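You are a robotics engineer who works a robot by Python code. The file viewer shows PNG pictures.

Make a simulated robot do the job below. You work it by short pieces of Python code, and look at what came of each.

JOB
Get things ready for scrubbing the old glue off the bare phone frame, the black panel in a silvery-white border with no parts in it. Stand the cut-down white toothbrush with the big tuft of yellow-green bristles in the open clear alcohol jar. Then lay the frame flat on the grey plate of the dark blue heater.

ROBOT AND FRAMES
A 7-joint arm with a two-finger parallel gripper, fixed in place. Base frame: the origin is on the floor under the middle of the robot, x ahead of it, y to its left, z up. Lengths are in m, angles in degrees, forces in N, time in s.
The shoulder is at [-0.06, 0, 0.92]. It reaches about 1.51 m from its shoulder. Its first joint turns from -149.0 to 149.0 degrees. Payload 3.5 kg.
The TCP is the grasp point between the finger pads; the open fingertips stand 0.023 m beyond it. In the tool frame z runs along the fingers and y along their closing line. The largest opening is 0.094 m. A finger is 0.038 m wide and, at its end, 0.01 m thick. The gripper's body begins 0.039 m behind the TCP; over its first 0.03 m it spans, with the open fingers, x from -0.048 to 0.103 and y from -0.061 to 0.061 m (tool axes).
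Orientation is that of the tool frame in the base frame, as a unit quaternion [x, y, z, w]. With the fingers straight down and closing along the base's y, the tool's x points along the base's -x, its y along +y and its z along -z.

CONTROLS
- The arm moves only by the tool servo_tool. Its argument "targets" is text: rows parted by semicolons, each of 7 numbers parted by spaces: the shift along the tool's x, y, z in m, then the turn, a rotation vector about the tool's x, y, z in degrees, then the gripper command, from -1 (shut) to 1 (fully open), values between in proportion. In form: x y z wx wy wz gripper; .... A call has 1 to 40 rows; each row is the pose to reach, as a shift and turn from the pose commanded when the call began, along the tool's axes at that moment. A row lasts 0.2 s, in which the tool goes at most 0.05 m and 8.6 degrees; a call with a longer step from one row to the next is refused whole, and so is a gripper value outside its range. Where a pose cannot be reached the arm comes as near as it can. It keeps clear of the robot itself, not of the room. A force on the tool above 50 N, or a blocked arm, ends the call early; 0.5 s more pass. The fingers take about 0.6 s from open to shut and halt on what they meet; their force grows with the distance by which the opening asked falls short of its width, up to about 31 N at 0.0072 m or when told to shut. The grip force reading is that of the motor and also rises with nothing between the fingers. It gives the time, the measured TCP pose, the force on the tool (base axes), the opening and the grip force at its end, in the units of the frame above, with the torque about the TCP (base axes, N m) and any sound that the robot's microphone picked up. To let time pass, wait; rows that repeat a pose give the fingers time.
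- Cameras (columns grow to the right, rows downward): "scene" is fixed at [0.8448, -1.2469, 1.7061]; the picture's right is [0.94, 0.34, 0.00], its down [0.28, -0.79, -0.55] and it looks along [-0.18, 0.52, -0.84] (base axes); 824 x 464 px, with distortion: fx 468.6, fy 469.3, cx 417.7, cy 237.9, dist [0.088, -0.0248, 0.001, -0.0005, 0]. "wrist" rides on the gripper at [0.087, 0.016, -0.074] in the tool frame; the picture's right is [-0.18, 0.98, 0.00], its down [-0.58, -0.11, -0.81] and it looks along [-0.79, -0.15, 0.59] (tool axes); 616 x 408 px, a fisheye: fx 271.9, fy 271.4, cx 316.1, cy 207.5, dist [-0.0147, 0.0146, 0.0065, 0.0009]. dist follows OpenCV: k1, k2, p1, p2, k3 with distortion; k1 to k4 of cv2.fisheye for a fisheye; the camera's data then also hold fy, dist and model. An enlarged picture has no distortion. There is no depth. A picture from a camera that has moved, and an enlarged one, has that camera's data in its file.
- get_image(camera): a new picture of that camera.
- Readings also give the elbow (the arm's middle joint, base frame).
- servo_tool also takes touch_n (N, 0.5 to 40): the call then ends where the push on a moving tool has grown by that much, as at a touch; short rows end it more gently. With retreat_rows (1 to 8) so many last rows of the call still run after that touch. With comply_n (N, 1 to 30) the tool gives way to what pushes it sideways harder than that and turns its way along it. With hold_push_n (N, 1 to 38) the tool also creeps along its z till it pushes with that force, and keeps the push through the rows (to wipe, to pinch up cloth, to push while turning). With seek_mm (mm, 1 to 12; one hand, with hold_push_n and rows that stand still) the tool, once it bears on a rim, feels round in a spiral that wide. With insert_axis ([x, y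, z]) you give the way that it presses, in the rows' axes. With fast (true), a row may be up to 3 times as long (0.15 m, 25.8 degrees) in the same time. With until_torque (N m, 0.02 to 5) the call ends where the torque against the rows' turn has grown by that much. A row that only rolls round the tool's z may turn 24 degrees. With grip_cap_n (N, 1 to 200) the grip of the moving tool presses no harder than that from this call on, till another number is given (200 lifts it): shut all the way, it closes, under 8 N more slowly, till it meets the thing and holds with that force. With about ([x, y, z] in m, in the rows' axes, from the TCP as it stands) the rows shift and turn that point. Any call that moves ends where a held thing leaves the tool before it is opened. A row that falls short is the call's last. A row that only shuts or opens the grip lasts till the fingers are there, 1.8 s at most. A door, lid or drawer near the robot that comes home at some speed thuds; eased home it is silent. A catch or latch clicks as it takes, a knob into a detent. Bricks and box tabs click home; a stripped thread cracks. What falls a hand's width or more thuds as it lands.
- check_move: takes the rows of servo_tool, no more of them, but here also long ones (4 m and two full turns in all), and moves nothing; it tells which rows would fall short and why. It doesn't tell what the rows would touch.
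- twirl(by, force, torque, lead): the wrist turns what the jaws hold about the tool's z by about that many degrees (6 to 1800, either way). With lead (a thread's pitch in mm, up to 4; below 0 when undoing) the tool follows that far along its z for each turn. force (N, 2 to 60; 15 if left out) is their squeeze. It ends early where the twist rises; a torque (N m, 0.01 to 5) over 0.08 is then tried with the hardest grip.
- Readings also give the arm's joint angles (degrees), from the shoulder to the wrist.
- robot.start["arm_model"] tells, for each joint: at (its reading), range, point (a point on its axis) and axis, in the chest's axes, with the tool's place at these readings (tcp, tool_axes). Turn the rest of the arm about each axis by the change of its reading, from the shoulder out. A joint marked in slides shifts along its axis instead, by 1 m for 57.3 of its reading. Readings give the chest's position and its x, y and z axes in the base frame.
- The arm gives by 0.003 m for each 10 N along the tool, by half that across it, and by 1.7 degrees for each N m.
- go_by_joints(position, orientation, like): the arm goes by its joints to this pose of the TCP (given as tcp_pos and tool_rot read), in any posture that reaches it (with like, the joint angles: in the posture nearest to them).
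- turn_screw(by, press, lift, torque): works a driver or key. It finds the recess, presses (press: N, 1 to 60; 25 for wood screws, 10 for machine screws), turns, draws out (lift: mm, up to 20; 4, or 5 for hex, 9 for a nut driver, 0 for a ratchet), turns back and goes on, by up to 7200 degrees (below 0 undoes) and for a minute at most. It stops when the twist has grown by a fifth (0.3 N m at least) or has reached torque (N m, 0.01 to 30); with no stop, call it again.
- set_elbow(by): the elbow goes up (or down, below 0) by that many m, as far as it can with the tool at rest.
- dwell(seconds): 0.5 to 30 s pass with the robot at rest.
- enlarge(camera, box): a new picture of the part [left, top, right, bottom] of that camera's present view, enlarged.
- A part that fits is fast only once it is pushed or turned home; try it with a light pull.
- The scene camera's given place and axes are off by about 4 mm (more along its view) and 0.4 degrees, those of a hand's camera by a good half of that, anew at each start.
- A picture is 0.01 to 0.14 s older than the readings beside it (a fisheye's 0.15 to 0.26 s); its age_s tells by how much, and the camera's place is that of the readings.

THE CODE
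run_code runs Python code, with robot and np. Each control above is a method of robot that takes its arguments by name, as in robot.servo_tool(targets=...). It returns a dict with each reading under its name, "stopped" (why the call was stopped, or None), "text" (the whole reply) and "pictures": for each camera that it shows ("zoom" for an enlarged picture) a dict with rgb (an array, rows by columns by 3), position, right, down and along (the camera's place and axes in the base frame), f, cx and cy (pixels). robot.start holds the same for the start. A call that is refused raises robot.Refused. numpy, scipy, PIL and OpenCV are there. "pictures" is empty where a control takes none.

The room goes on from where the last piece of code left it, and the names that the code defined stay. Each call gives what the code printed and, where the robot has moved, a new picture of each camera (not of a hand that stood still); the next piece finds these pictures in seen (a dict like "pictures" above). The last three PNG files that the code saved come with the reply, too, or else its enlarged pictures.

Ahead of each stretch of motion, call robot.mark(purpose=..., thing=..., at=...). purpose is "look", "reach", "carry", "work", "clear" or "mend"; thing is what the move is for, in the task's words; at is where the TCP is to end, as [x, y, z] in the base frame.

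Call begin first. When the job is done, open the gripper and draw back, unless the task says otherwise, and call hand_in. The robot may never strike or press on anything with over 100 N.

Request:
begin()

```text
The code runs in /workdir/runs/start0.
time_s: 0.0
tcp_pos: [0.2627, -0.792, 1.0619]
tool_rot: [0.0, 1.0, 0.001, 0.0]
force: [1.3, -1.4, -0.5]
ft_torque: [0.0, 0.0, 0.02]
grip_width: 0.0941
gripper_force: 0.0
joint angles: [67.8, 110.3, 10.0, 11.2, 0.0, -110.3, -67.8]
elbow: [0.2284, -0.7046, 1.2016]
chest position: [-0.0603, -0.0008, 0.9185]
chest axes: [[1.0, 0.0002, 0.0005], [-0.0002, 1.0, 0.0011], [-0.0005, -0.0011, 1.0]]
at 0 s; pictures: scene, wrist
```

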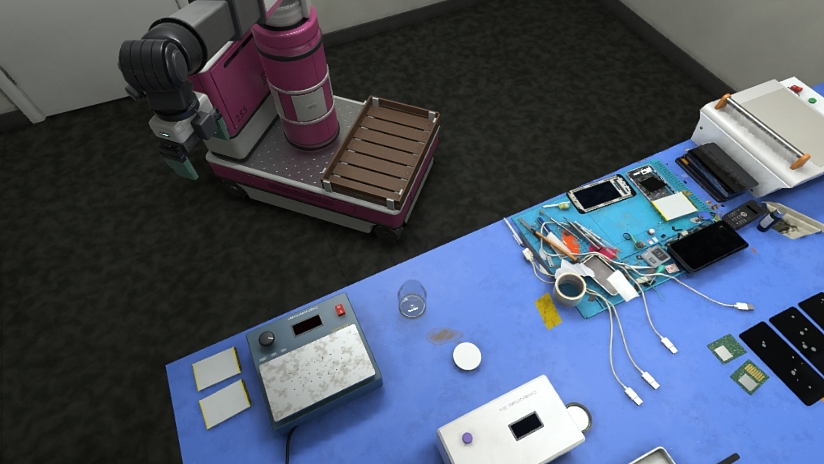

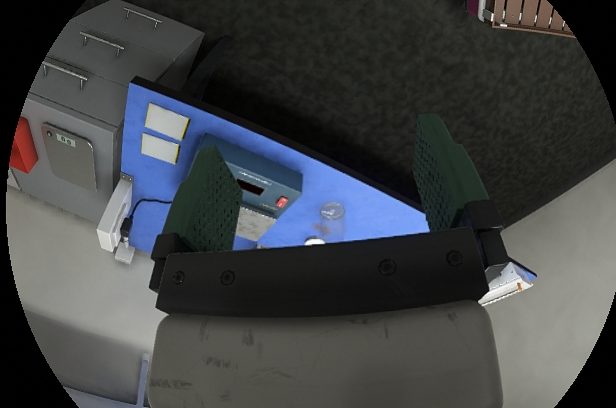

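```python
print(robot.start.keys())
print(robot.start['text'])
print(robot.start['arm_model'])
from PIL import Image
def save(p,name):
    Image.fromarray(np.asarray(p['rgb']).astype(np.uint8)).save(name)
for k,p in robot.start['pictures'].items():
    print(k,{a:b for a,b in p.items() if a!='rgb'})
r=robot.enlarge(camera='scene',box=[490,140,770,330])
print(r['text']); z1=r['pictures']['zoom']; print({a:b for a,b in z1.items() if a!='rgb'}, z1['rgb'].shape)
save(z1,'z1.png')
r=robot.enlarge(camera='scene',box=[500,195,640,305])
z2=r['pictures']['zoom']; save(z2,'z2.png')
r=robot.enlarge(camera='scene',box=[230,260,500,450])
z3=r['pictures']['zoom']; save(z3,'z3.png')
```

```text
dict_keys(['stopped', 'text', 'time_s', 'tcp_pos', 'tool_rot', 'force', 'ft_torque', 'grip_width', 'gripper_force', 'joint angles', 'elbow', 'chest position', 'chest axes', 'pictures', 'arm_model'])
time_s: 0.0
tcp_pos: [0.2627, -0.792, 1.0619]
tool_rot: [0.0, 1.0, 0.001, 0.0]
force: [1.3, -1.4, -0.5]
ft_torque: [0.0, 0.0, 0.02]
grip_width: 0.0941
gripper_force: 0.0
joint angles: [67.8, 110.3, 10.0, 11.2, 0.0, -110.3, -67.8]
elbow: [0.2284, -0.7046, 1.2016]
chest position: [-0.0603, -0.0008, 0.9185]
chest axes: [[1.0, 0.0002, 0.0005], [-0.0002, 1.0, 0.0011], [-0.0005, -0.0011, 1.0]]
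{'at': [67.8, 110.25, 10.02, 11.23, -0.01, -110.26, -67.81], 'range': [[-147.0, 147.0], [38.0, 138.0], [0.0, 23.0], [0.0, 23.0], [-164.0, 164.0], [-115.0, 115.0], [-172.0, 172.0]], 'point': [[0.0004, 0.0009, -0.1291], [0.0005, 0.001, 0.0009], [0.2114, -0.5155, 0.2074], [0.288, -0.7031, 0.2823], [0.288, -0.7031, 0.2823], [0.3235, -0.7899, 0.317], [0.3235, -0.79, 0.252]], 'axis': [[-0.0005, -0.0011, -1.0], [-0.9259, -0.3778, 0.0009], [0.3546, -0.8683, 0.347], [0.3546, -0.8683, 0.347], [0.3546, -0.8683, 0.347], [-0.9259, -0.3777, 0.001], [-0.0006, -0.0011, -1.0]], 'slides': [False, False, True, True, False, False, False], 'tcp': [0.3234, -0.7901, 0.145], 'tool_axes': [[-1.0, -0.0002, 0.0006], [-0.0002, 1.0, -0.0011], [-0.0006, -0.0011, -1.0]]}
scene {'position': array([ 0.8448, -1.2469,  1.7061]), 'right': array([0.9411, 0.3381, 0.    ]), 'down': array([ 0.2829, -0.7876, -0.5473]), 'along': array([-0.185 ,  0.5151, -0.8369]), 'f': 468.6, 'cx': 417.7, 'cy': 237.9, 'fy': 469.3, 'dist': array([ 0.088 , -0.0248,  0.001 , -0.0005,  0.    ]), 'model': 'radial', 'age_s': 0.075}
wrist {'position': array([ 0.176 , -0.7775,  1.1356]), 'right': array([0.1844, 0.9829, 0.0012]), 'down': array([ 0.5819, -0.1101,  0.8057]), 'along': array([ 0.792 , -0.1479, -0.5923]), 'f': 271.9, 'cx': 316.1, 'cy': 207.5, 'fy': 271.4, 'dist': array([-0.0147,  0.0146,  0.0065,  0.0009]), 'model': 'fisheye', 'age_s': 0.202}
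2.44 times; it has an f, cx and cy of its own
{'position': array([ 0.8448, -1.2469,  1.7061]), 'right': array([0.9411, 0.3381, 0.    ]), 'down': array([ 0.2829, -0.7876, -0.5473]), 'along': array([-0.185 ,  0.5151, -0.8369]), 'f': 1142.1, 'cx': -89.3, 'cy': 236.9, 'age_s': 0.075} (460, 824, 3)
at 0 s; pictures: z1.png, z2.png, z3.png
```

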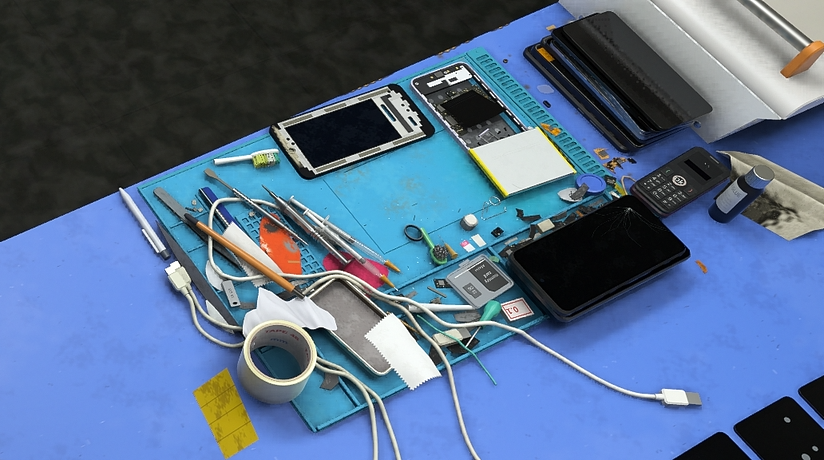

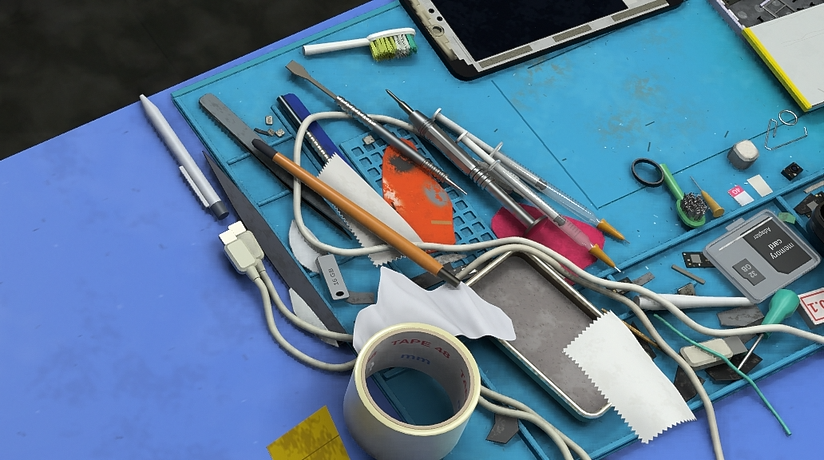

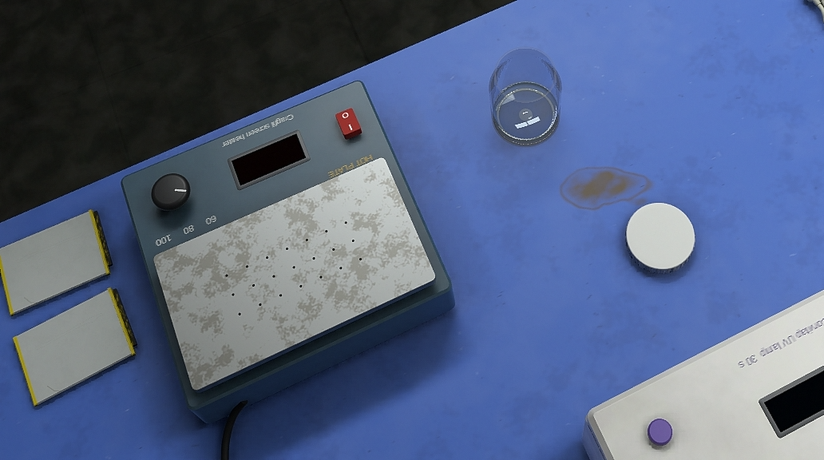

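```python
def zoom(cam,box,name):
    r=robot.enlarge(camera=cam,box=box); z=r['pictures']['zoom']; save(z,name); print(r['text'], z['f'],z['cx'],z['cy'],z['rgb'].shape); return z
zb=zoom('scene',[525,185,595,225],'zb.png')
zf=zoom('scene',[555,160,655,220],'zf.png')
zj=zoom('scene',[370,270,460,330],'zj.png')
```

```text
11.55 times; it has an f, cx and cy of its own 5413.4 -1217.6 607.8 (460, 824, 3)
7.72 times; it has an f, cx and cy of its own 3618.8 -1012.2 595.9 (460, 824, 3)
7.71 times; it has an f, cx and cy of its own 3613.9 432.7 -246.7 (460, 824, 3)
at 0 s; pictures: zb.png, zf.png, zj.png
```

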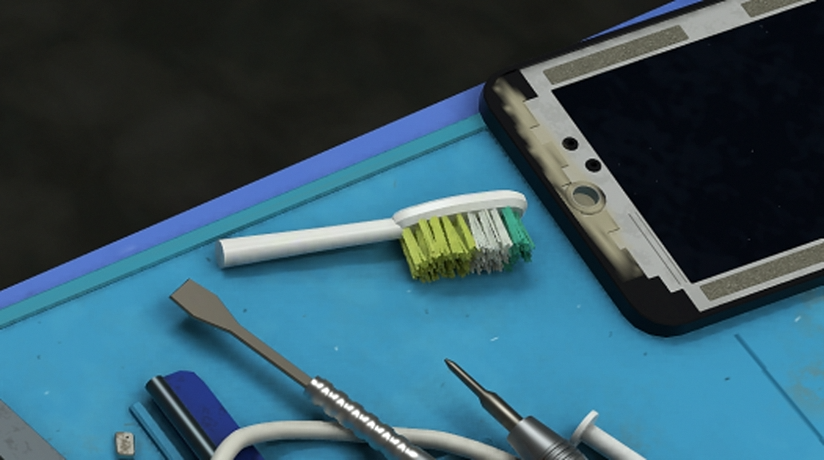

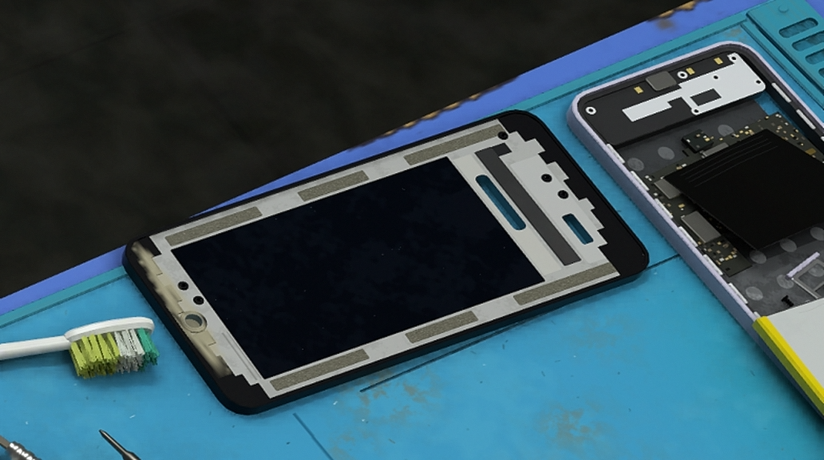

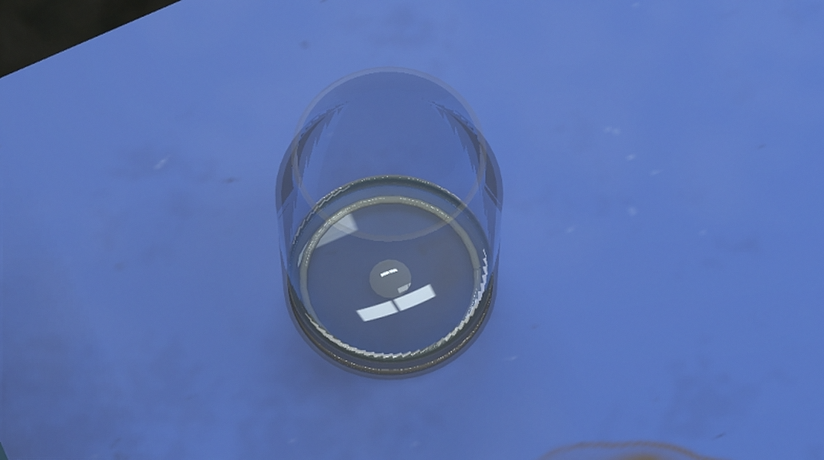

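```python
wj=zoom('wrist',[270,170,380,260],'wj.png')
wh=zoom('wrist',[110,60,310,260],'wh.png')
```

```text
5.44 times; it has an f, cx and cy of its own 1480.0 256.7 265.0 (616, 616, 3)
2.12 times; it has an f, cx and cy of its own 577.3 628.9 462.2 (616, 616, 3)
at 0 s; pictures: wj.png, wh.png
```

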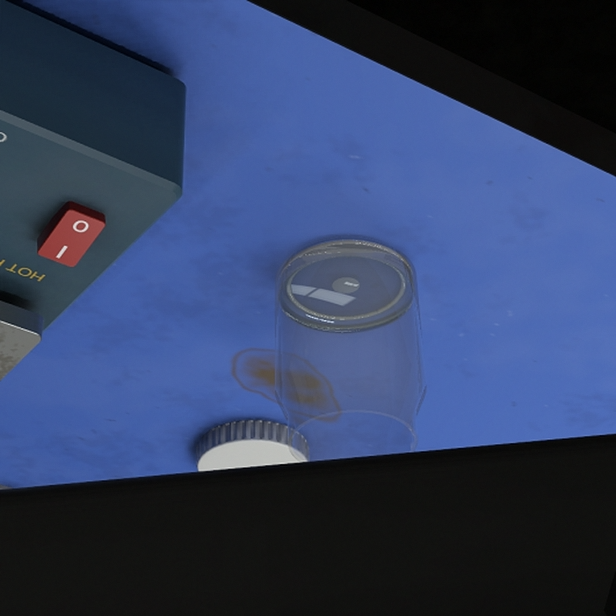

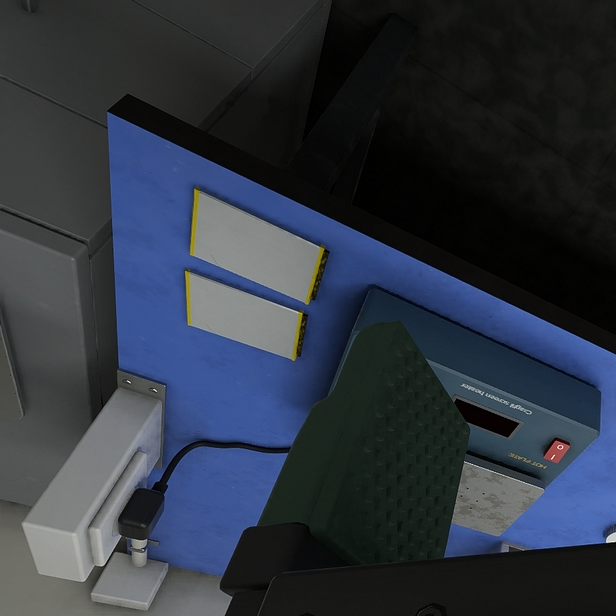

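```python
import cv2
from scipy.spatial.transform import Rotation as Rot
def ray(p,u,v):
    fx=p['f']; fy=p.get('fy',fx)
    K=np.array([[fx,0,p['cx']],[0,fy,p['cy']],[0,0,1.]])
    pt=np.array([[[u,v]]],float)
    if p.get('model')=='fisheye': x,y=cv2.fisheye.undistortPoints(pt,K,np.array(p['dist'],float))[0,0]
    elif p.get('model')=='radial': x,y=cv2.undistortPoints(pt,K,np.array(p['dist'],float))[0,0]
    else: x,y=(u-p['cx'])/fx,(v-p['cy'])/fy
    d=x*np.array(p['right'])+y*np.array(p['down'])+np.array(p['along'])
    return np.array(p['position'],float), d/np.linalg.norm(d)
def onz(p,u,v,z):
    o,d=ray(p,u,v); return o+d*(z-o[2])/d[2]
def tri(*obs):
    A=np.zeros((3,3));b=np.zeros(3);rs=[ray(*o) for o in obs]
    for o,d in rs:
        M=np.eye(3)-np.outer(d,d);A+=M;b+=M@o
    X=np.linalg.solve(A,b)
    return X,[round(float(np.linalg.norm(np.cross(X-o,d))),4) for o,d in rs]
def proj(p,X):
    X=np.atleast_2d(X).astype(float)-p['position']
    c=np.stack([X@p['right'],X@p['down'],X@p['along']],1)
    fx=p['f']; fy=p.get('fy',fx)
    K=np.array([[fx,0,p['cx']],[0,fy,p['cy']],[0,0,1.]])
    if p.get('model')=='fisheye': return cv2.fisheye.projectPoints(c[None],np.zeros(3),np.zeros(3),K,np.array(p['dist'],float))[0][0]
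    d=np.array(p['dist'],float) if p.get('model')=='radial' else np.zeros(5)
    return cv2.projectPoints(c,np.zeros(3),np.zeros(3),K,d)[0][:,0]
np.set_printoptions(precision=4,suppress=True)
S0=robot.start['pictures']['scene'];W0=robot.start['pictures']['wrist']
print('corner',tri((S0,166,365),(wh,108,111)))
print('jar bottom',tri((zj,390,278),(wj,346,284)))
print('switch O',tri((z3,345,115),(wj,81,226)))
print('bat',tri((z3,10,316),(wh,194,188)), tri((z3,91,210),(wh,322,248)), tri((z3,34,406),(wh,187,324)),tri((z3,130,358),(wh,296,360)))
print('plate corner',tri((z3,385,157),(wj,42,335)))
print('heater top corner',tri((z3,361,81),(wj,181,190)))
print('stain',tri((z3,650,183),(wj,338,420)))
```

```text
corner (array([ 0.2677, -1.1177,  0.7592]), [0.0043, 0.0043])
jar bottom (array([ 0.6868, -0.8371,  0.7671]), [0.0032, 0.0032])
switch O (array([ 0.5561, -0.913 ,  0.8246]), [0.0036, 0.0036])
bat (array([ 0.3351, -1.1383,  0.7181]), [0.0034, 0.0034]) (array([ 0.3728, -1.0433,  0.7641]), [0.0042, 0.0042]) (array([ 0.416 , -1.1952,  0.7635]), [0.0041, 0.0041]) (array([ 0.4682, -1.1364,  0.7624]), [0.0068, 0.0068])
plate corner (array([ 0.6049, -0.9403,  0.8343]), [0.0027, 0.0027])
heater top corner (array([ 0.5527, -0.877 ,  0.817 ]), [0.0032, 0.0032])
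stain (array([ 0.809 , -0.8582,  0.7612]), [0.0037, 0.0037])
at 0 s; pictures: none, as the robot has not moved
```

```python
for z in (0.765,0.77):
    a=onz(zb,220,253,z);b=onz(zb,527,203,z+.004);n=onz(zb,398,225,z+.002)
    print('brush',a,n,b,np.linalg.norm(a-b),np.degrees(np.arctan2(*(b-a)[[1,0]])))
    print('bristle tips',onz(zb,412,278,z),onz(zb,535,255,z))
    c=[onz(zf,*q,z) for q in [(116,245),(530,104),(657,270),(236,421)]]
    print('frame',np.array(c),[np.linalg.norm(c[i]-c[(i+1)%4]) for i in range(4)],np.mean(c,0),np.degrees(np.arctan2(*(c[1]-c[0])[[1,0]])))
print('table edge',onz(S0,166,365,.76),onz(z1,0,240,.76),onz(z1,556,3,.76),onz(z3,510,2,.76))
print('jar bottom', onz(zj,390,285,.76), onz(zj,286,285,.76),onz(zj,495,285,.76),onz(zj,390,380,.76))
for z in (.82,.83,.84,.85):
    print(z,onz(zj,390,154,z),np.linalg.norm(onz(zj,293,154,z)-onz(zj,487,154,z)))
for z in (.82,.83):
    c=[onz(z3,*q,z) for q in [(152,255),(385,156),(437,279),(193,391)]]
    print('plate',np.array(c),[np.linalg.norm(c[i]-c[(i+1)%4]) for i in range(4)],np.mean(c,0),np.degrees(np.arctan2(*(c[1]-c[0])[[1,0]])))
zr=zoom('scene',[90,0,330,200],'zr.png')
zh=zoom('scene',[235,285,395,440],'zh.png')
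```

```text
brush [ 0.8993 -0.4756  0.765 ] [ 0.9341 -0.4566  0.767 ] [ 0.9592 -0.4429  0.769 ] 0.06835320203655779 28.66992038562199
bristle tips [ 0.9397 -0.4682  0.765 ] [ 0.9637 -0.453   0.765 ]
frame [[ 0.942  -0.4102  0.765 ]
 [ 1.064  -0.3012  0.765 ]
 [ 1.112  -0.3603  0.765 ]
 [ 0.991  -0.4691  0.765 ]] [np.float64(0.16360582655918832), np.float64(0.07615396819594908), np.float64(0.16270151751235298), np.float64(0.07666298788707356)] [ 1.0273 -0.3852  0.765 ] 41.78351284788177
brush [ 0.899  -0.4797  0.77  ] [ 0.9336 -0.4608  0.772 ] [ 0.9586 -0.4471  0.774 ] 0.06798029016245635 28.657463336353718
bristle tips [ 0.9392 -0.4724  0.77  ] [ 0.9631 -0.4572  0.77  ]
frame [[ 0.9415 -0.4146  0.77  ]
 [ 1.0628 -0.3062  0.77  ]
 [ 1.1106 -0.365   0.77  ]
 [ 0.9903 -0.4733  0.77  ]] [np.float64(0.16273659998093318), np.float64(0.07574936736609077), np.float64(0.16183709546627742), np.float64(0.07625568267037454)] [ 1.0263 -0.3898  0.77  ] 41.783512847881795
table edge [ 0.2641 -1.1202  0.76  ] [ 0.7199 -0.6382  0.76  ] [ 1.2218 -0.1146  0.76  ] [ 0.6309 -0.7332  0.76  ]
jar bottom [ 0.6855 -0.8393  0.76  ] [ 0.6575 -0.8494  0.76  ] [ 0.7137 -0.8292  0.76  ] [ 0.6955 -0.8666  0.76  ]
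0.82 [ 0.6822 -0.8285  0.82  ] 0.05299433449738895
0.83 [ 0.684  -0.8333  0.83  ] 0.05239627181261985
0.84 [ 0.6858 -0.838   0.84  ] 0.05179820912785078
0.85 [ 0.6877 -0.8427  0.85  ] 0.051200146443081726
plate [[ 0.4622 -1.0738  0.82  ]
 [ 0.5995 -0.937   0.82  ]
 [ 0.6783 -1.0161  0.82  ]
 [ 0.5421 -1.1526  0.82  ]] [np.float64(0.19382028535833992), np.float64(0.11171240855909445), np.float64(0.19283884872444768), np.float64(0.11215376926778822)] [ 0.5705 -1.0449  0.82  ] 44.907361782140505
plate [[ 0.4666 -1.0757  0.83  ]
 [ 0.6023 -0.9405  0.83  ]
 [ 0.6802 -1.0187  0.83  ]
 [ 0.5455 -1.1536  0.83  ]] [np.float64(0.19163294436569417), np.float64(0.11045168845347347), np.float64(0.19066258364460956), np.float64(0.11088806822650864)] [ 0.5736 -1.0471  0.83  ] 44.907361782140555
2.35 times; it has an f, cx and cy of its own 1100.3 883.9 546.0 (460, 824, 3)
3.02 times; it has an f, cx and cy of its own 1416.4 717.8 -140.1 (460, 824, 3)
at 0 s; pictures: zr.png, zh.png
```

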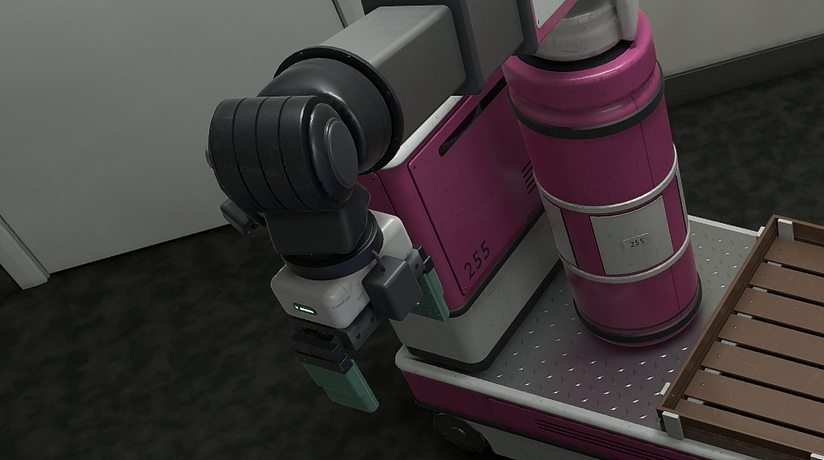

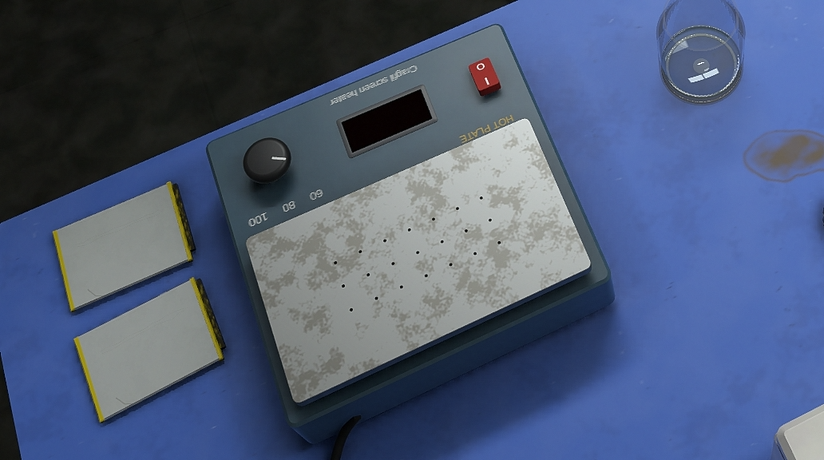

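```python
zg=zoom('scene',[135,95,245,190],'zg.png')
wf1=zoom('wrist',[130,130,270,290],'wf1.png')
wf2=zoom('wrist',[380,100,520,260],'wf2.png')
```

```text
4.92 times; it has an f, cx and cy of its own 2303.2 1504.1 689.1 (460, 824, 3)
3.09 times; it has an f, cx and cy of its own 840.7 738.2 297.6 (616, 616, 3)
2.92 times; it has an f, cx and cy of its own 794.8 -186.3 421.1 (616, 616, 3)
at 0 s; pictures: zg.png, wf1.png, wf2.png
```

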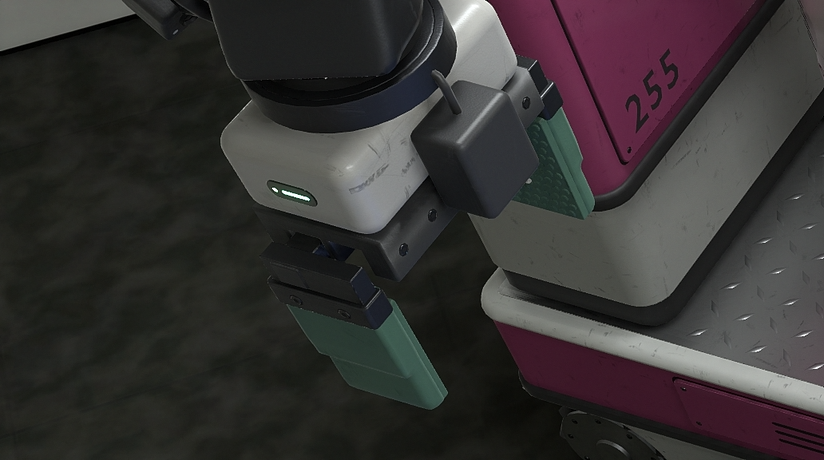

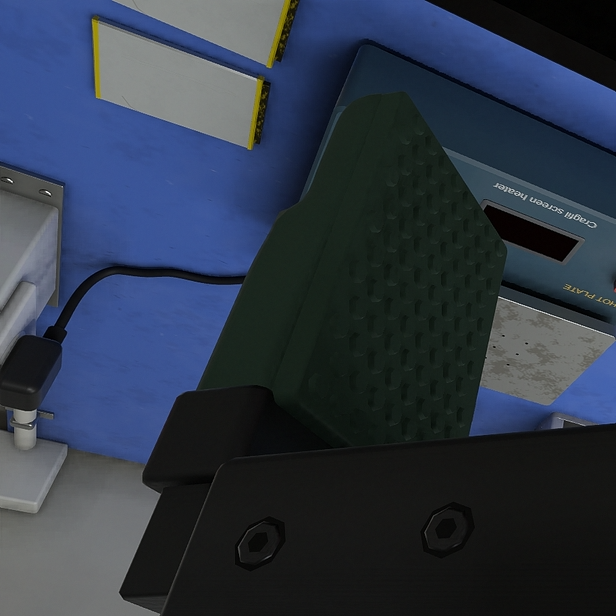

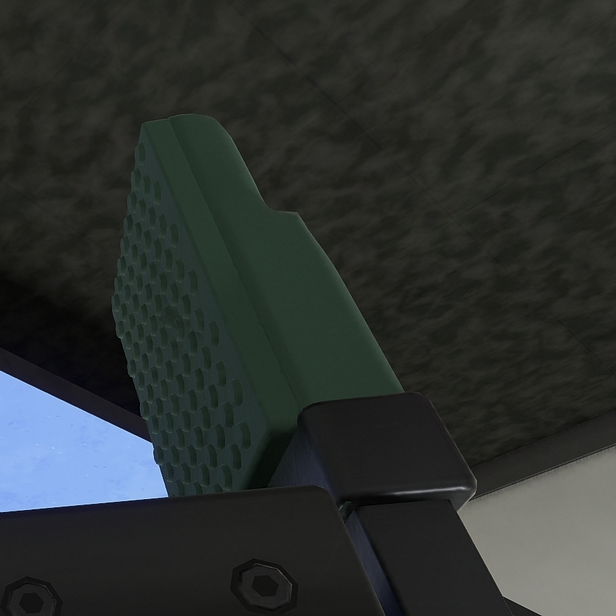

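```python
P0=np.array(robot.start['tcp_pos']);R0=Rot.from_quat(robot.start['tool_rot'])
def intool(p,u,v,y,P=P0,R=R0):
    o,d=ray(p,u,v);o=R.inv().apply(o-P);d=R.inv().apply(d);return o+d*(y-o[1])/d[1]
for q in [(406,92),(507,248),(470,436),(300,402),(345,445)]: print('L',intool(wf1,*q,-.047))
for q in [(141,123),(113,305),(168,495),(268,452),(248,488)]: print('R',intool(wf2,*q,.047))
from PIL import ImageDraw
def overlay(p,curves,name,scale=1):
    im=Image.fromarray(np.asarray(p['rgb']).astype(np.uint8)); im=im.resize((im.width*scale,im.height*scale),Image.LANCZOS); d=ImageDraw.Draw(im)
    for c in curves:
        uv=(proj(p,np.array(c))+.5)*scale-.5
        for u,v in uv: d.ellipse([u-1,v-1,u+1,v+1],fill=(255,0,0))
    im.save(name)
def circ(c,r,n=40):
    t=np.linspace(0,2*np.pi,n,endpoint=False);return np.array(c)+r*np.stack([np.cos(t),np.sin(t),0*t],1)
overlay(zj,[circ([.6858,-.8385,.76],.029),circ([.6858,-.8385,.84],.026)],'o1.png')
overlay(wj,[circ([.6858,-.8385,.76],.029),circ([.6858,-.8385,.84],.026)],'o2.png')
pts=[P0+R0.apply([x,y,z]) for x in(-.019,.019) for y in(-.057,-.047,.047,.057) for z in (.023,0)]
overlay(zg,[pts],'o3.png')
```

```text
L [ 0.0171 -0.047   0.0215]
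L [-0.0188 -0.047   0.0218]
L [-0.0197 -0.047  -0.0148]
L [ 0.0165 -0.047  -0.0288]
L [ 0.0074 -0.047  -0.0294]
R [0.0158 0.047  0.024 ]
R [-0.0193  0.047   0.0233]
R [-0.021   0.047  -0.0137]
R [ 0.0138  0.047  -0.0292]
R [ 0.0063  0.047  -0.0289]
at 0 s; pictures: o1.png, o2.png, o3.png
```

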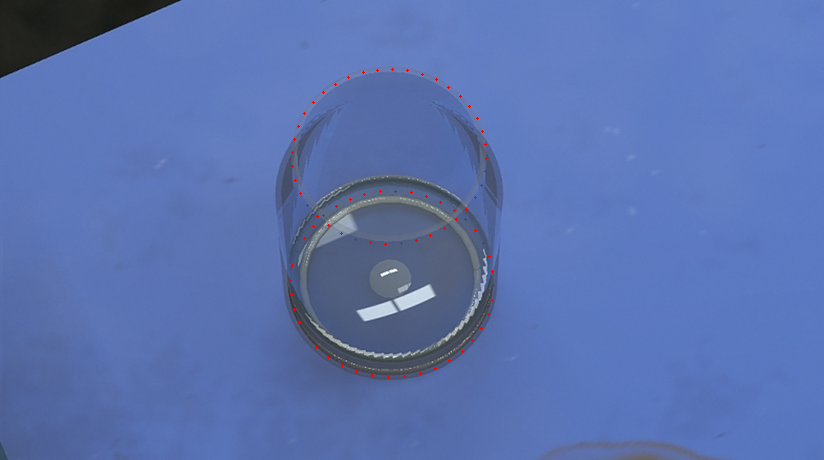

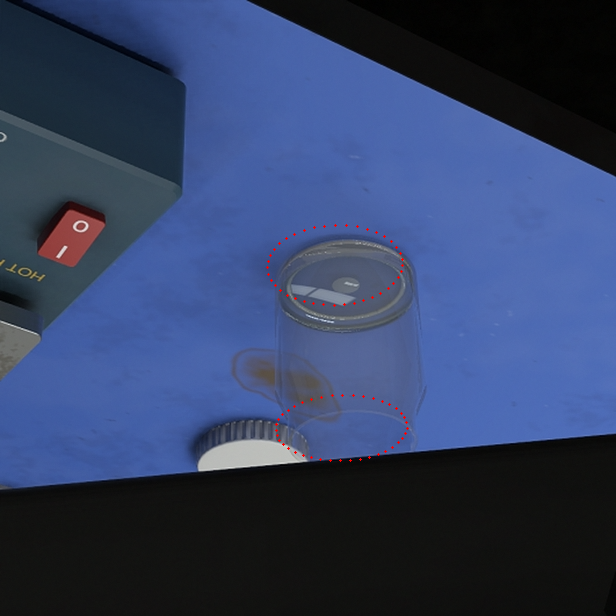

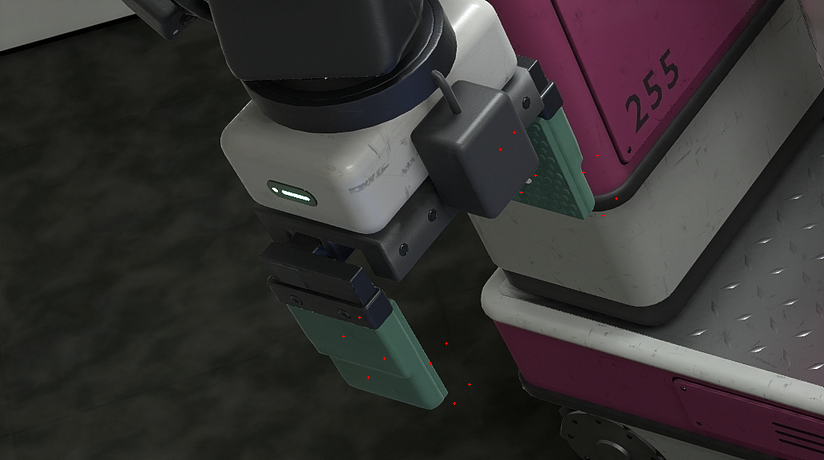

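```python
for q in [(412,145),(467,165),(497,217),(445,203)]: print(intool(zg,q[0]+22,q[1]-10,-.014))
def topdown(p,c,z,ang,half=(.1,.06),res=.00025,name='td.png',grid=.01,polys=()):
    a=np.radians(ang);ex=np.array([np.cos(a),np.sin(a),0]);ey=np.array([-np.sin(a),np.cos(a),0])
    xs=np.arange(-half[0],half[0],res);ys=np.arange(half[1],-half[1],-res)
    X,Y=np.meshgrid(xs,ys);P=np.array([c[0],c[1],z])+X[...,None]*ex+Y[...,None]*ey
    uv=proj(p,P.reshape(-1,3)).reshape(*X.shape,2).astype(np.float32)
    im=cv2.remap(np.asarray(p['rgb']).astype(np.uint8),uv[...,0],uv[...,1],cv2.INTER_CUBIC)
    im=np.ascontiguousarray(im)
    px=lambda x,y:(int(round((x+half[0])/res)),int(round((half[1]-y)/res)))
    if grid:
        for i in range(-int(half[0]/grid),int(half[0]/grid)+1):
            for j in range(-int(half[1]/grid),int(half[1]/grid)+1):
                cv2.circle(im,px(i*grid,j*grid),3 if i==j==0 else 1,(255,0,0),-1)
    for pl in polys: cv2.polylines(im,[np.array([px(*q) for q in pl])],True,(255,255,0),1)
    if name: Image.fromarray(im).save(name)
    return im
zm=zoom('scene',[495,170,635,250],'zm.png')
topdown(zm,(.8993,-.4756),.765,28.7,name='td1.png');
topdown(zb,(.8993,-.4756),.765,28.7,half=(.08,.045),res=.0002,name='td2.png');
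```

```text
[-0.0264 -0.014  -0.0765]
[-0.0477 -0.014  -0.074 ]
[-0.0496 -0.014  -0.0495]
[-0.0277 -0.014  -0.049 ]
5.78 times; it has an f, cx and cy of its own 2706.7 -427.8 390.1 (460, 824, 3)
at 0 s; pictures: zm.png, td1.png, td2.png
```

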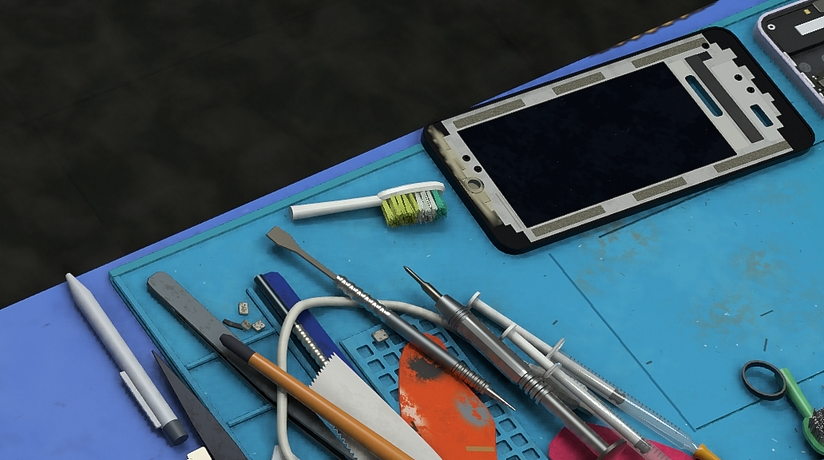

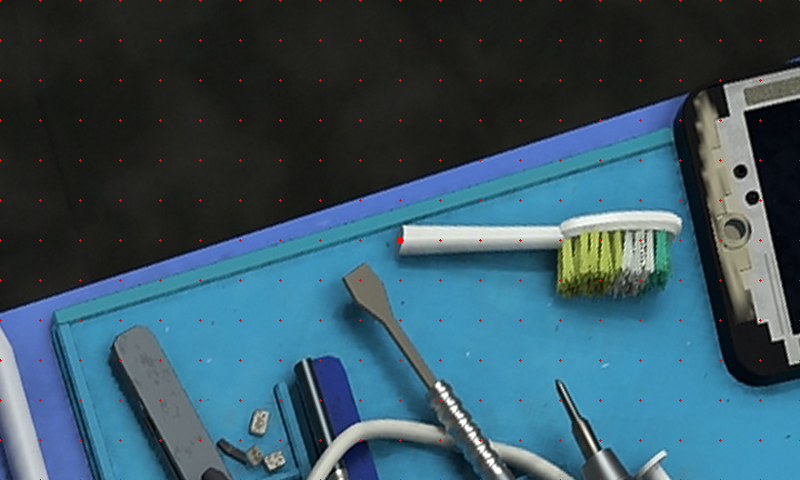

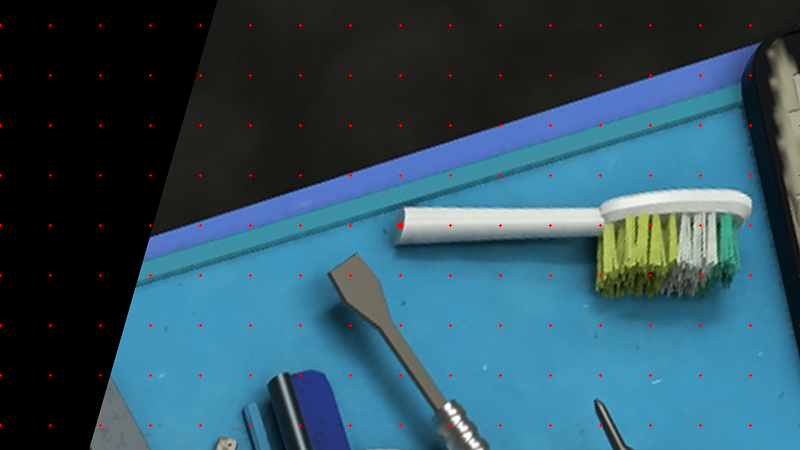

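```python
from scipy.spatial.transform import Slerp
from scipy.interpolate import CubicSpline
RD=Rot.from_quat([0,1,0,0])
def Rt(yaw,tilt=0):
    # tool -x heads along yaw; tilt>0 swings tool z away from that heading (the -x finger corner is lowest)
    return Rot.from_euler('z',yaw,degrees=True)*Rot.from_euler('y',tilt,degrees=True)*RD
st=dict(P=P0.copy(),R=R0,w=.094)
def G(w): return float(np.clip(2*w/.094-1,-1,1))
def rows_from(poses,P=None,R=None):
    P=st['P'] if P is None else P; R=st['R'] if R is None else R
    return ';'.join(' '.join('%.5f'%v for v in [*R.inv().apply(p-P),*np.degrees((R.inv()*r).as_rotvec()),G(w)]) for p,r,w in poses)
def bez(pts,t):
    pts=[np.array(p,float) for p in pts]
    while len(pts)>1: pts=[(1-t)*a+t*b for a,b in zip(pts,pts[1:])]
    return pts[0]
def path(ctrl,R1,w1=None,v=.042,om=7.5,rwin=(0,1),wwin=(0,1),nmin=2,P=None,R=None):
    P=st['P'] if P is None else P; R=st['R'] if R is None else R
    w0=st['w']; w1=w0 if w1 is None else w1
    sl=Slerp([0,1],Rot.concatenate([R,R1])); ts=np.linspace(0,1,401)
    win=lambda t,w:np.clip((t-w[0])/(w[1]-w[0]),0,1)
    ps=np.array([bez([P]+list(ctrl),t) for t in ts]); ang=np.degrees((R.inv()*R1).magnitude())*win(ts,rwin)
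    cost=np.r_[0,np.cumsum(np.maximum(np.linalg.norm(np.diff(ps,axis=0),axis=1)/v,np.diff(ang)/om)+1e-9)]
    n=nmin
    while True:
        k=np.arange(n); sp=np.minimum(1,np.minimum((k+1)/3,(n-k)/3))
        if sp.sum()>=cost[-1]: break
        n+=1
    tt=np.interp(np.cumsum(sp)/sp.sum()*cost[-1],cost,ts)
    return [(bez([P]+list(ctrl),t),sl(float(win(t,rwin))),w0+(w1-w0)*win(t,wwin)) for t in tt]
def run(poses,**kw):
    r=robot.servo_tool(targets=rows_from(poses),**kw)
    st['P']=np.array(r['tcp_pos']);st['R']=Rot.from_quat(r['tool_rot']);st['w']=poses[-1][2];st['r']=r
    print(r['text']); print('miss',st['P']-poses[-1][0],np.degrees((st['R']*poses[-1][1].inv()).as_rotvec()))
    return r
print(Rt(28.7,20).as_matrix())
pl=path([[.62,-.62,1.03],[.875,-.482,.91]],Rt(28.7,15),.04)
print(len(pl)); print(robot.check_move(targets=rows_from(pl))['text'])
for yaw in (60,75,90,110,132):
  for tl in (70,95):
    print(yaw,tl,robot.check_move(targets=rows_from([(np.array([.9,-.475,.79]),Rt(28.7,22),.02),(np.array([.85,-.55,.92]),Rt(40,30),.02),(np.array([.686,-.83,.865]),Rt(yaw,tl),.02)]))['text'])
```

```text
[[-0.8242 -0.4802 -0.3   ]
 [-0.4513  0.8771 -0.1642]
 [ 0.342  -0.     -0.9397]]
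19
every row is in reach
60 70 every row is in reach
60 95 every row is in reach
75 70 every row is in reach
75 95 every row is in reach
90 70 every row is in reach
90 95 every row is in reach
110 70 every row is in reach
110 95 every row is in reach
132 70 would fall short: row 3 (row 3: joint 7 at its end (1 is at the shoulder); short by 0.006 m and 2.0 degrees; no clear posture reaches the last pose from here; it does with the tool turned by [3.0, -4.0, 14.0] degrees about the base axes)
132 95 would fall short: row 3 (row 3: joint 5 at its end (1 is at the shoulder); short by 0.006 m and 2.0 degrees; no clear posture reaches the last pose from here; it does with the tool turned by [-1.0, 1.0, 15.0] degrees about the base axes)
at 0 s; pictures: scene, wrist
```

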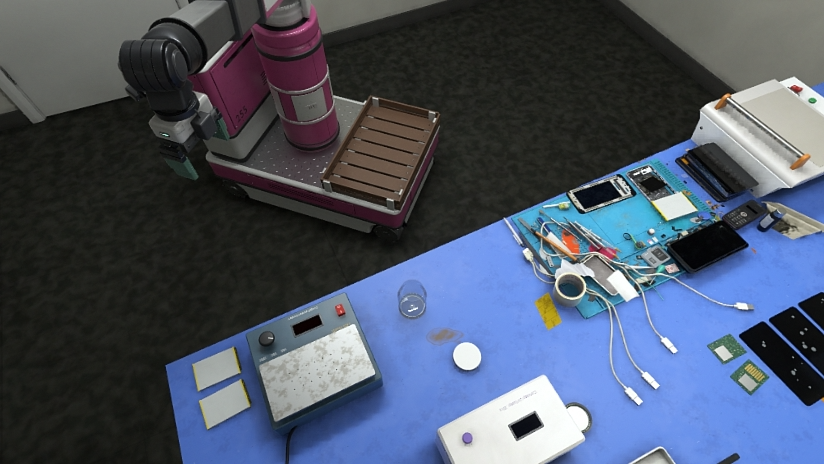

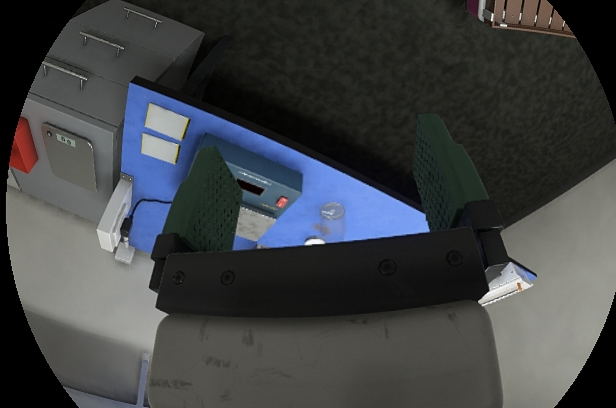

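```python
robot.mark(purpose='reach',thing='cut-down white toothbrush',at=[.905,-.47,.79])
pl=path([[.62,-.63,1.02],[.86,-.493,.895]],Rt(28.7,15),.04)
r=run(pl); W1=r['pictures'].get('wrist'); S1=r['pictures'].get('scene'); T1=(st['P'].copy(),st['R'])
```

```text
time_s: 4.8
tcp_pos: [0.8594, -0.4937, 0.896]
tool_rot: [-0.245, 0.961, -0.035, -0.126]
force: [0.1, 0.3, 0.1]
ft_torque: [-0.01, 0.03, -0.01]
grip_width: 0.0408
gripper_force: 0.1
joint angles: [26.2, 97.6, 14.9, 15.9, -12.9, -105.8, -57.3]
elbow: [0.8071, -0.4292, 1.0506]
joints allow a turn about the tool's z of: [20.0, -110.0]
chest position: [-0.0599, -0.0004, 0.9185]
chest axes: [[1.0, 0.0001, 0.0001], [-0.0001, 1.0, 0.0006], [-0.0001, -0.0006, 1.0]]
miss [-0.0006 -0.0007  0.001 ] [-0.2875 -0.1343 -0.0534]
at 5 s; pictures: scene, wrist
```

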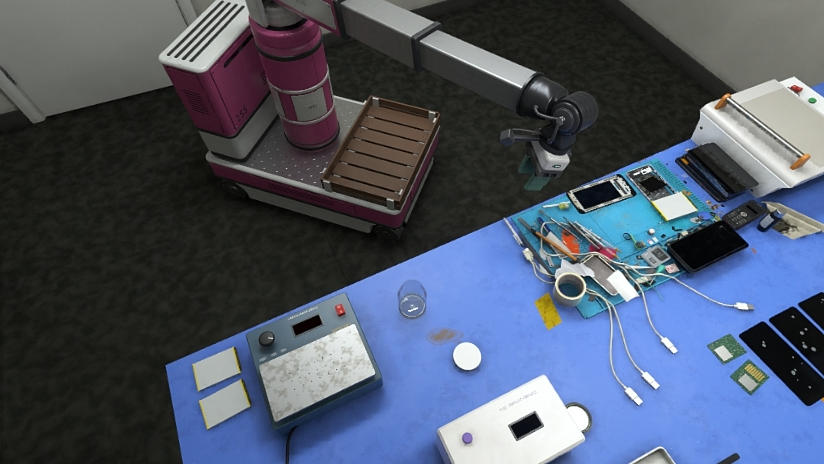

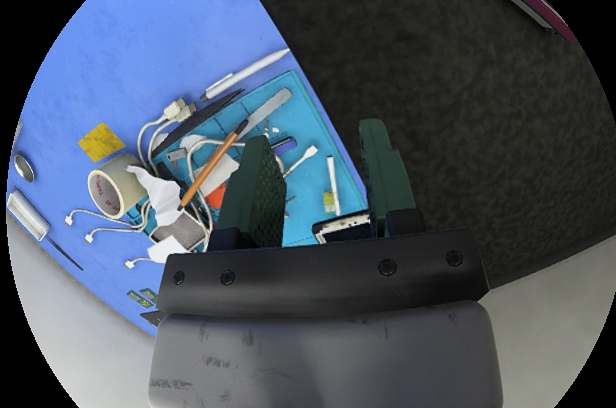

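```python
w1a=zoom('wrist',[270,135,380,245],'w1a.png')
w1b=zoom('wrist',[150,35,330,215],'w1b.png')
s1g=zoom('scene',[490,125,600,215],'s1g.png')
```

```text
5.37 times; it has an f, cx and cy of its own 1460.2 256.7 408.1 (616, 616, 3)
2.50 times; it has an f, cx and cy of its own 680.1 572.9 594.1 (616, 616, 3)
5.14 times; it has an f, cx and cy of its own 2410.4 -236.2 576.5 (460, 824, 3)
at 5 s; pictures: w1a.png, w1b.png, s1g.png
```

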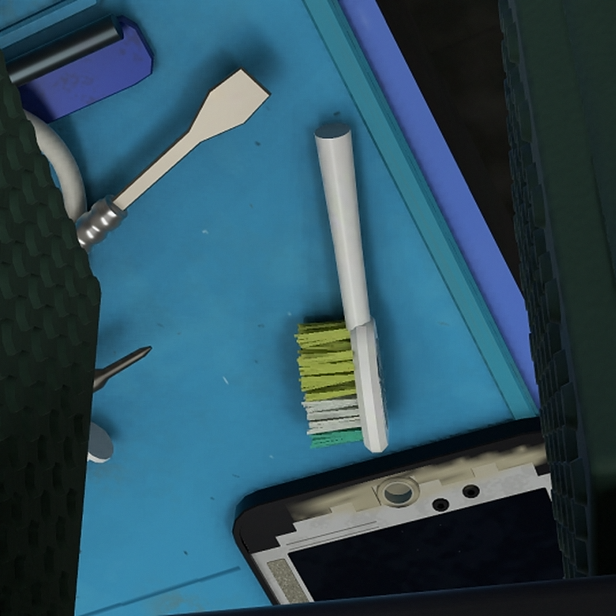

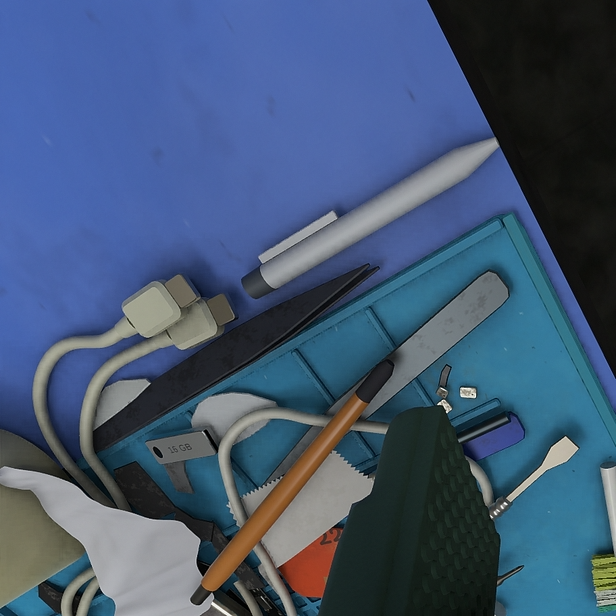

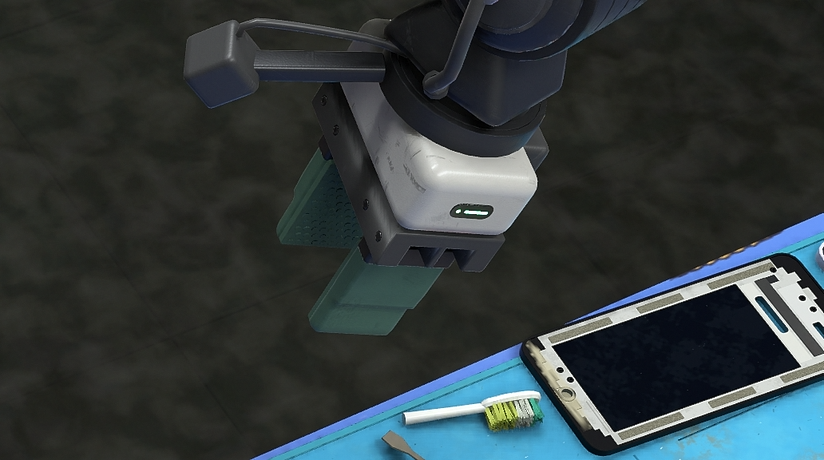

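```python
from scipy.optimize import least_squares
T0=(P0,R0)
def tag(T,*ps):
    for p in ps: p['T']=T
tag(T0,W0,wj,wh,wf1,wf2); tag(T1,W1,w1a,w1b)
CAL=np.zeros(12)
def cor(p,c=None):
    c=CAL if c is None else c; q=dict(p)
    if 'T' in p:
        R=p['T'][1]; dR=Rot.from_rotvec(R.apply(c[9:12])); dp=R.apply(c[6:9])
    else: dR=Rot.from_rotvec(c[3:6]); dp=c[0:3]
    q['position']=p['position']+dp
    for k in('right','down','along'): q[k]=dR.apply(np.array(p[k]))
    return q
M={
'corner':[(S0,166,365,1.),(wh,108,111,1.5)],
'jarb':[(zj,390,278,3),(wj,346,284,2)],
'swO':[(zh,481,67,1.5),(wj,81,226,1.5)],
'swI':[(zh,486,82,1.5),(wj,62,252,1.5)],
'bat1':[(zh,52,232,1.5),(wf1,93,19,1.5)],
'bat2':[(zh,70,311,1.5),(wf1,96,97,1.5)],
'sp1':[(zb,190,278,2),(w1a,270,95,1.5)],
'sp2':[(zb,169,296,2),(w1a,241,68,1.5)],
'h1':[(zb,571,143,2),(w1a,471,491,1.5)],
'h2':[(zb,593,165,2),(w1a,441,505,1.5)],
'ring':[(zb,587,197,2),(w1a,398,491,1.5)],
'sd':[(zb,446,360,2),(w1a,151,348,1.5)],
'k1':[(zb,429,327,2),(w1a,181,320,1.5)],
'k2':[(zb,319,314,2),(w1a,205,231,1.5)],
'k3':[(zb,521,316,3),(w1a,225,380,2)],
'matc':[(zm,109,273,2),(w1b,513,212,2)],
'pen':[(zm,68,274,2),(w1b,498,142,2)],
}
def fit():
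    global CAL,PT
    names=list(M); X0=np.concatenate([tri(*[o[:3] for o in M[n]])[0] for n in names])
    def res(v):
        c=v[:12]; sx,sz,y1,y2,fw=v[12:17]; X=v[17:].reshape(-1,3)
        out=[c[:3]/.005,c[3:6]/.006,c[6:9]/.002,c[9:12]/.004]
        cache={}
        def C(p):
            if id(p) not in cache: cache[id(p)]=cor(p,c)
            return cache[id(p)]
        def add(p,Xw,u,v_,s):
            q=C(p); s2=np.hypot(s,0.0002*q['f']/np.linalg.norm(Xw-q['position'])); out.append((proj(q,Xw)[0]-[u,v_])/s2)
        for n,x in zip(names,X):
            for p,u,v_,s in M[n]: add(p,x,u,v_,s)
        tw=lambda T,x:T[0]+T[1].apply(x)
        for y,wq,sq in zip((-y2,-y1,y1,y2),[(178,277),(227,277),(387,267),(454,258)],[(379,236),(365,204),(335,130),(324,100)]):
            add(W1,tw(T1,[sx,y,sz]),*wq,1); add(s1g,tw(T1,[sx,y,sz]),*sq,1.5)
        add(wf1,tw(T0,[fw,-.047,.023]),406,92,4);add(wf1,tw(T0,[-fw,-.047,.023]),507,248,4)
        add(wf2,tw(T0,[fw,.047,.023]),141,123,4);add(wf2,tw(T0,[-fw,.047,.023]),113,305,4)
        add(zg,tw(T0,[-fw,-.047,.023]),448,397,3);add(zg,tw(T0,[-fw,.047,.023]),586,219,3)
        add(s1g,tw(T1,[fw,.0204,.023]),281,244,3)
        return np.concatenate(out)
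    s=least_squares(res,np.r_[CAL,.02,-.045,.025,.048,.018,X0],x_scale=.001)
    CAL=s.x[:12];PT=dict(zip(names,s.x[17:].reshape(-1,3)))
    print('cost',s.cost,len(s.fun)-len(s.x),'cal',CAL,s.x[12:17])
    for n in names: print(n,PT[n],tri(*[(cor(o[0]),o[1],o[2]) for o in M[n]])[1])
    return s
s=fit(); print(s.fun[-30:])
```

```text
Traceback (most recent call last):
  File "code12", line 5, in <module>
    tag(T0,W0,wj,wh,wf1,wf2); tag(T1,W1,w1a,w1b)
                              ~~~^^^^^^^^^^^^^^^
  File "code12", line 4, in tag
    for p in ps: p['T']=T
                 ~^^^^^
TypeError: 'NoneType' object does not support item assignment
at 5 s; pictures: none, as the robot has not moved
```

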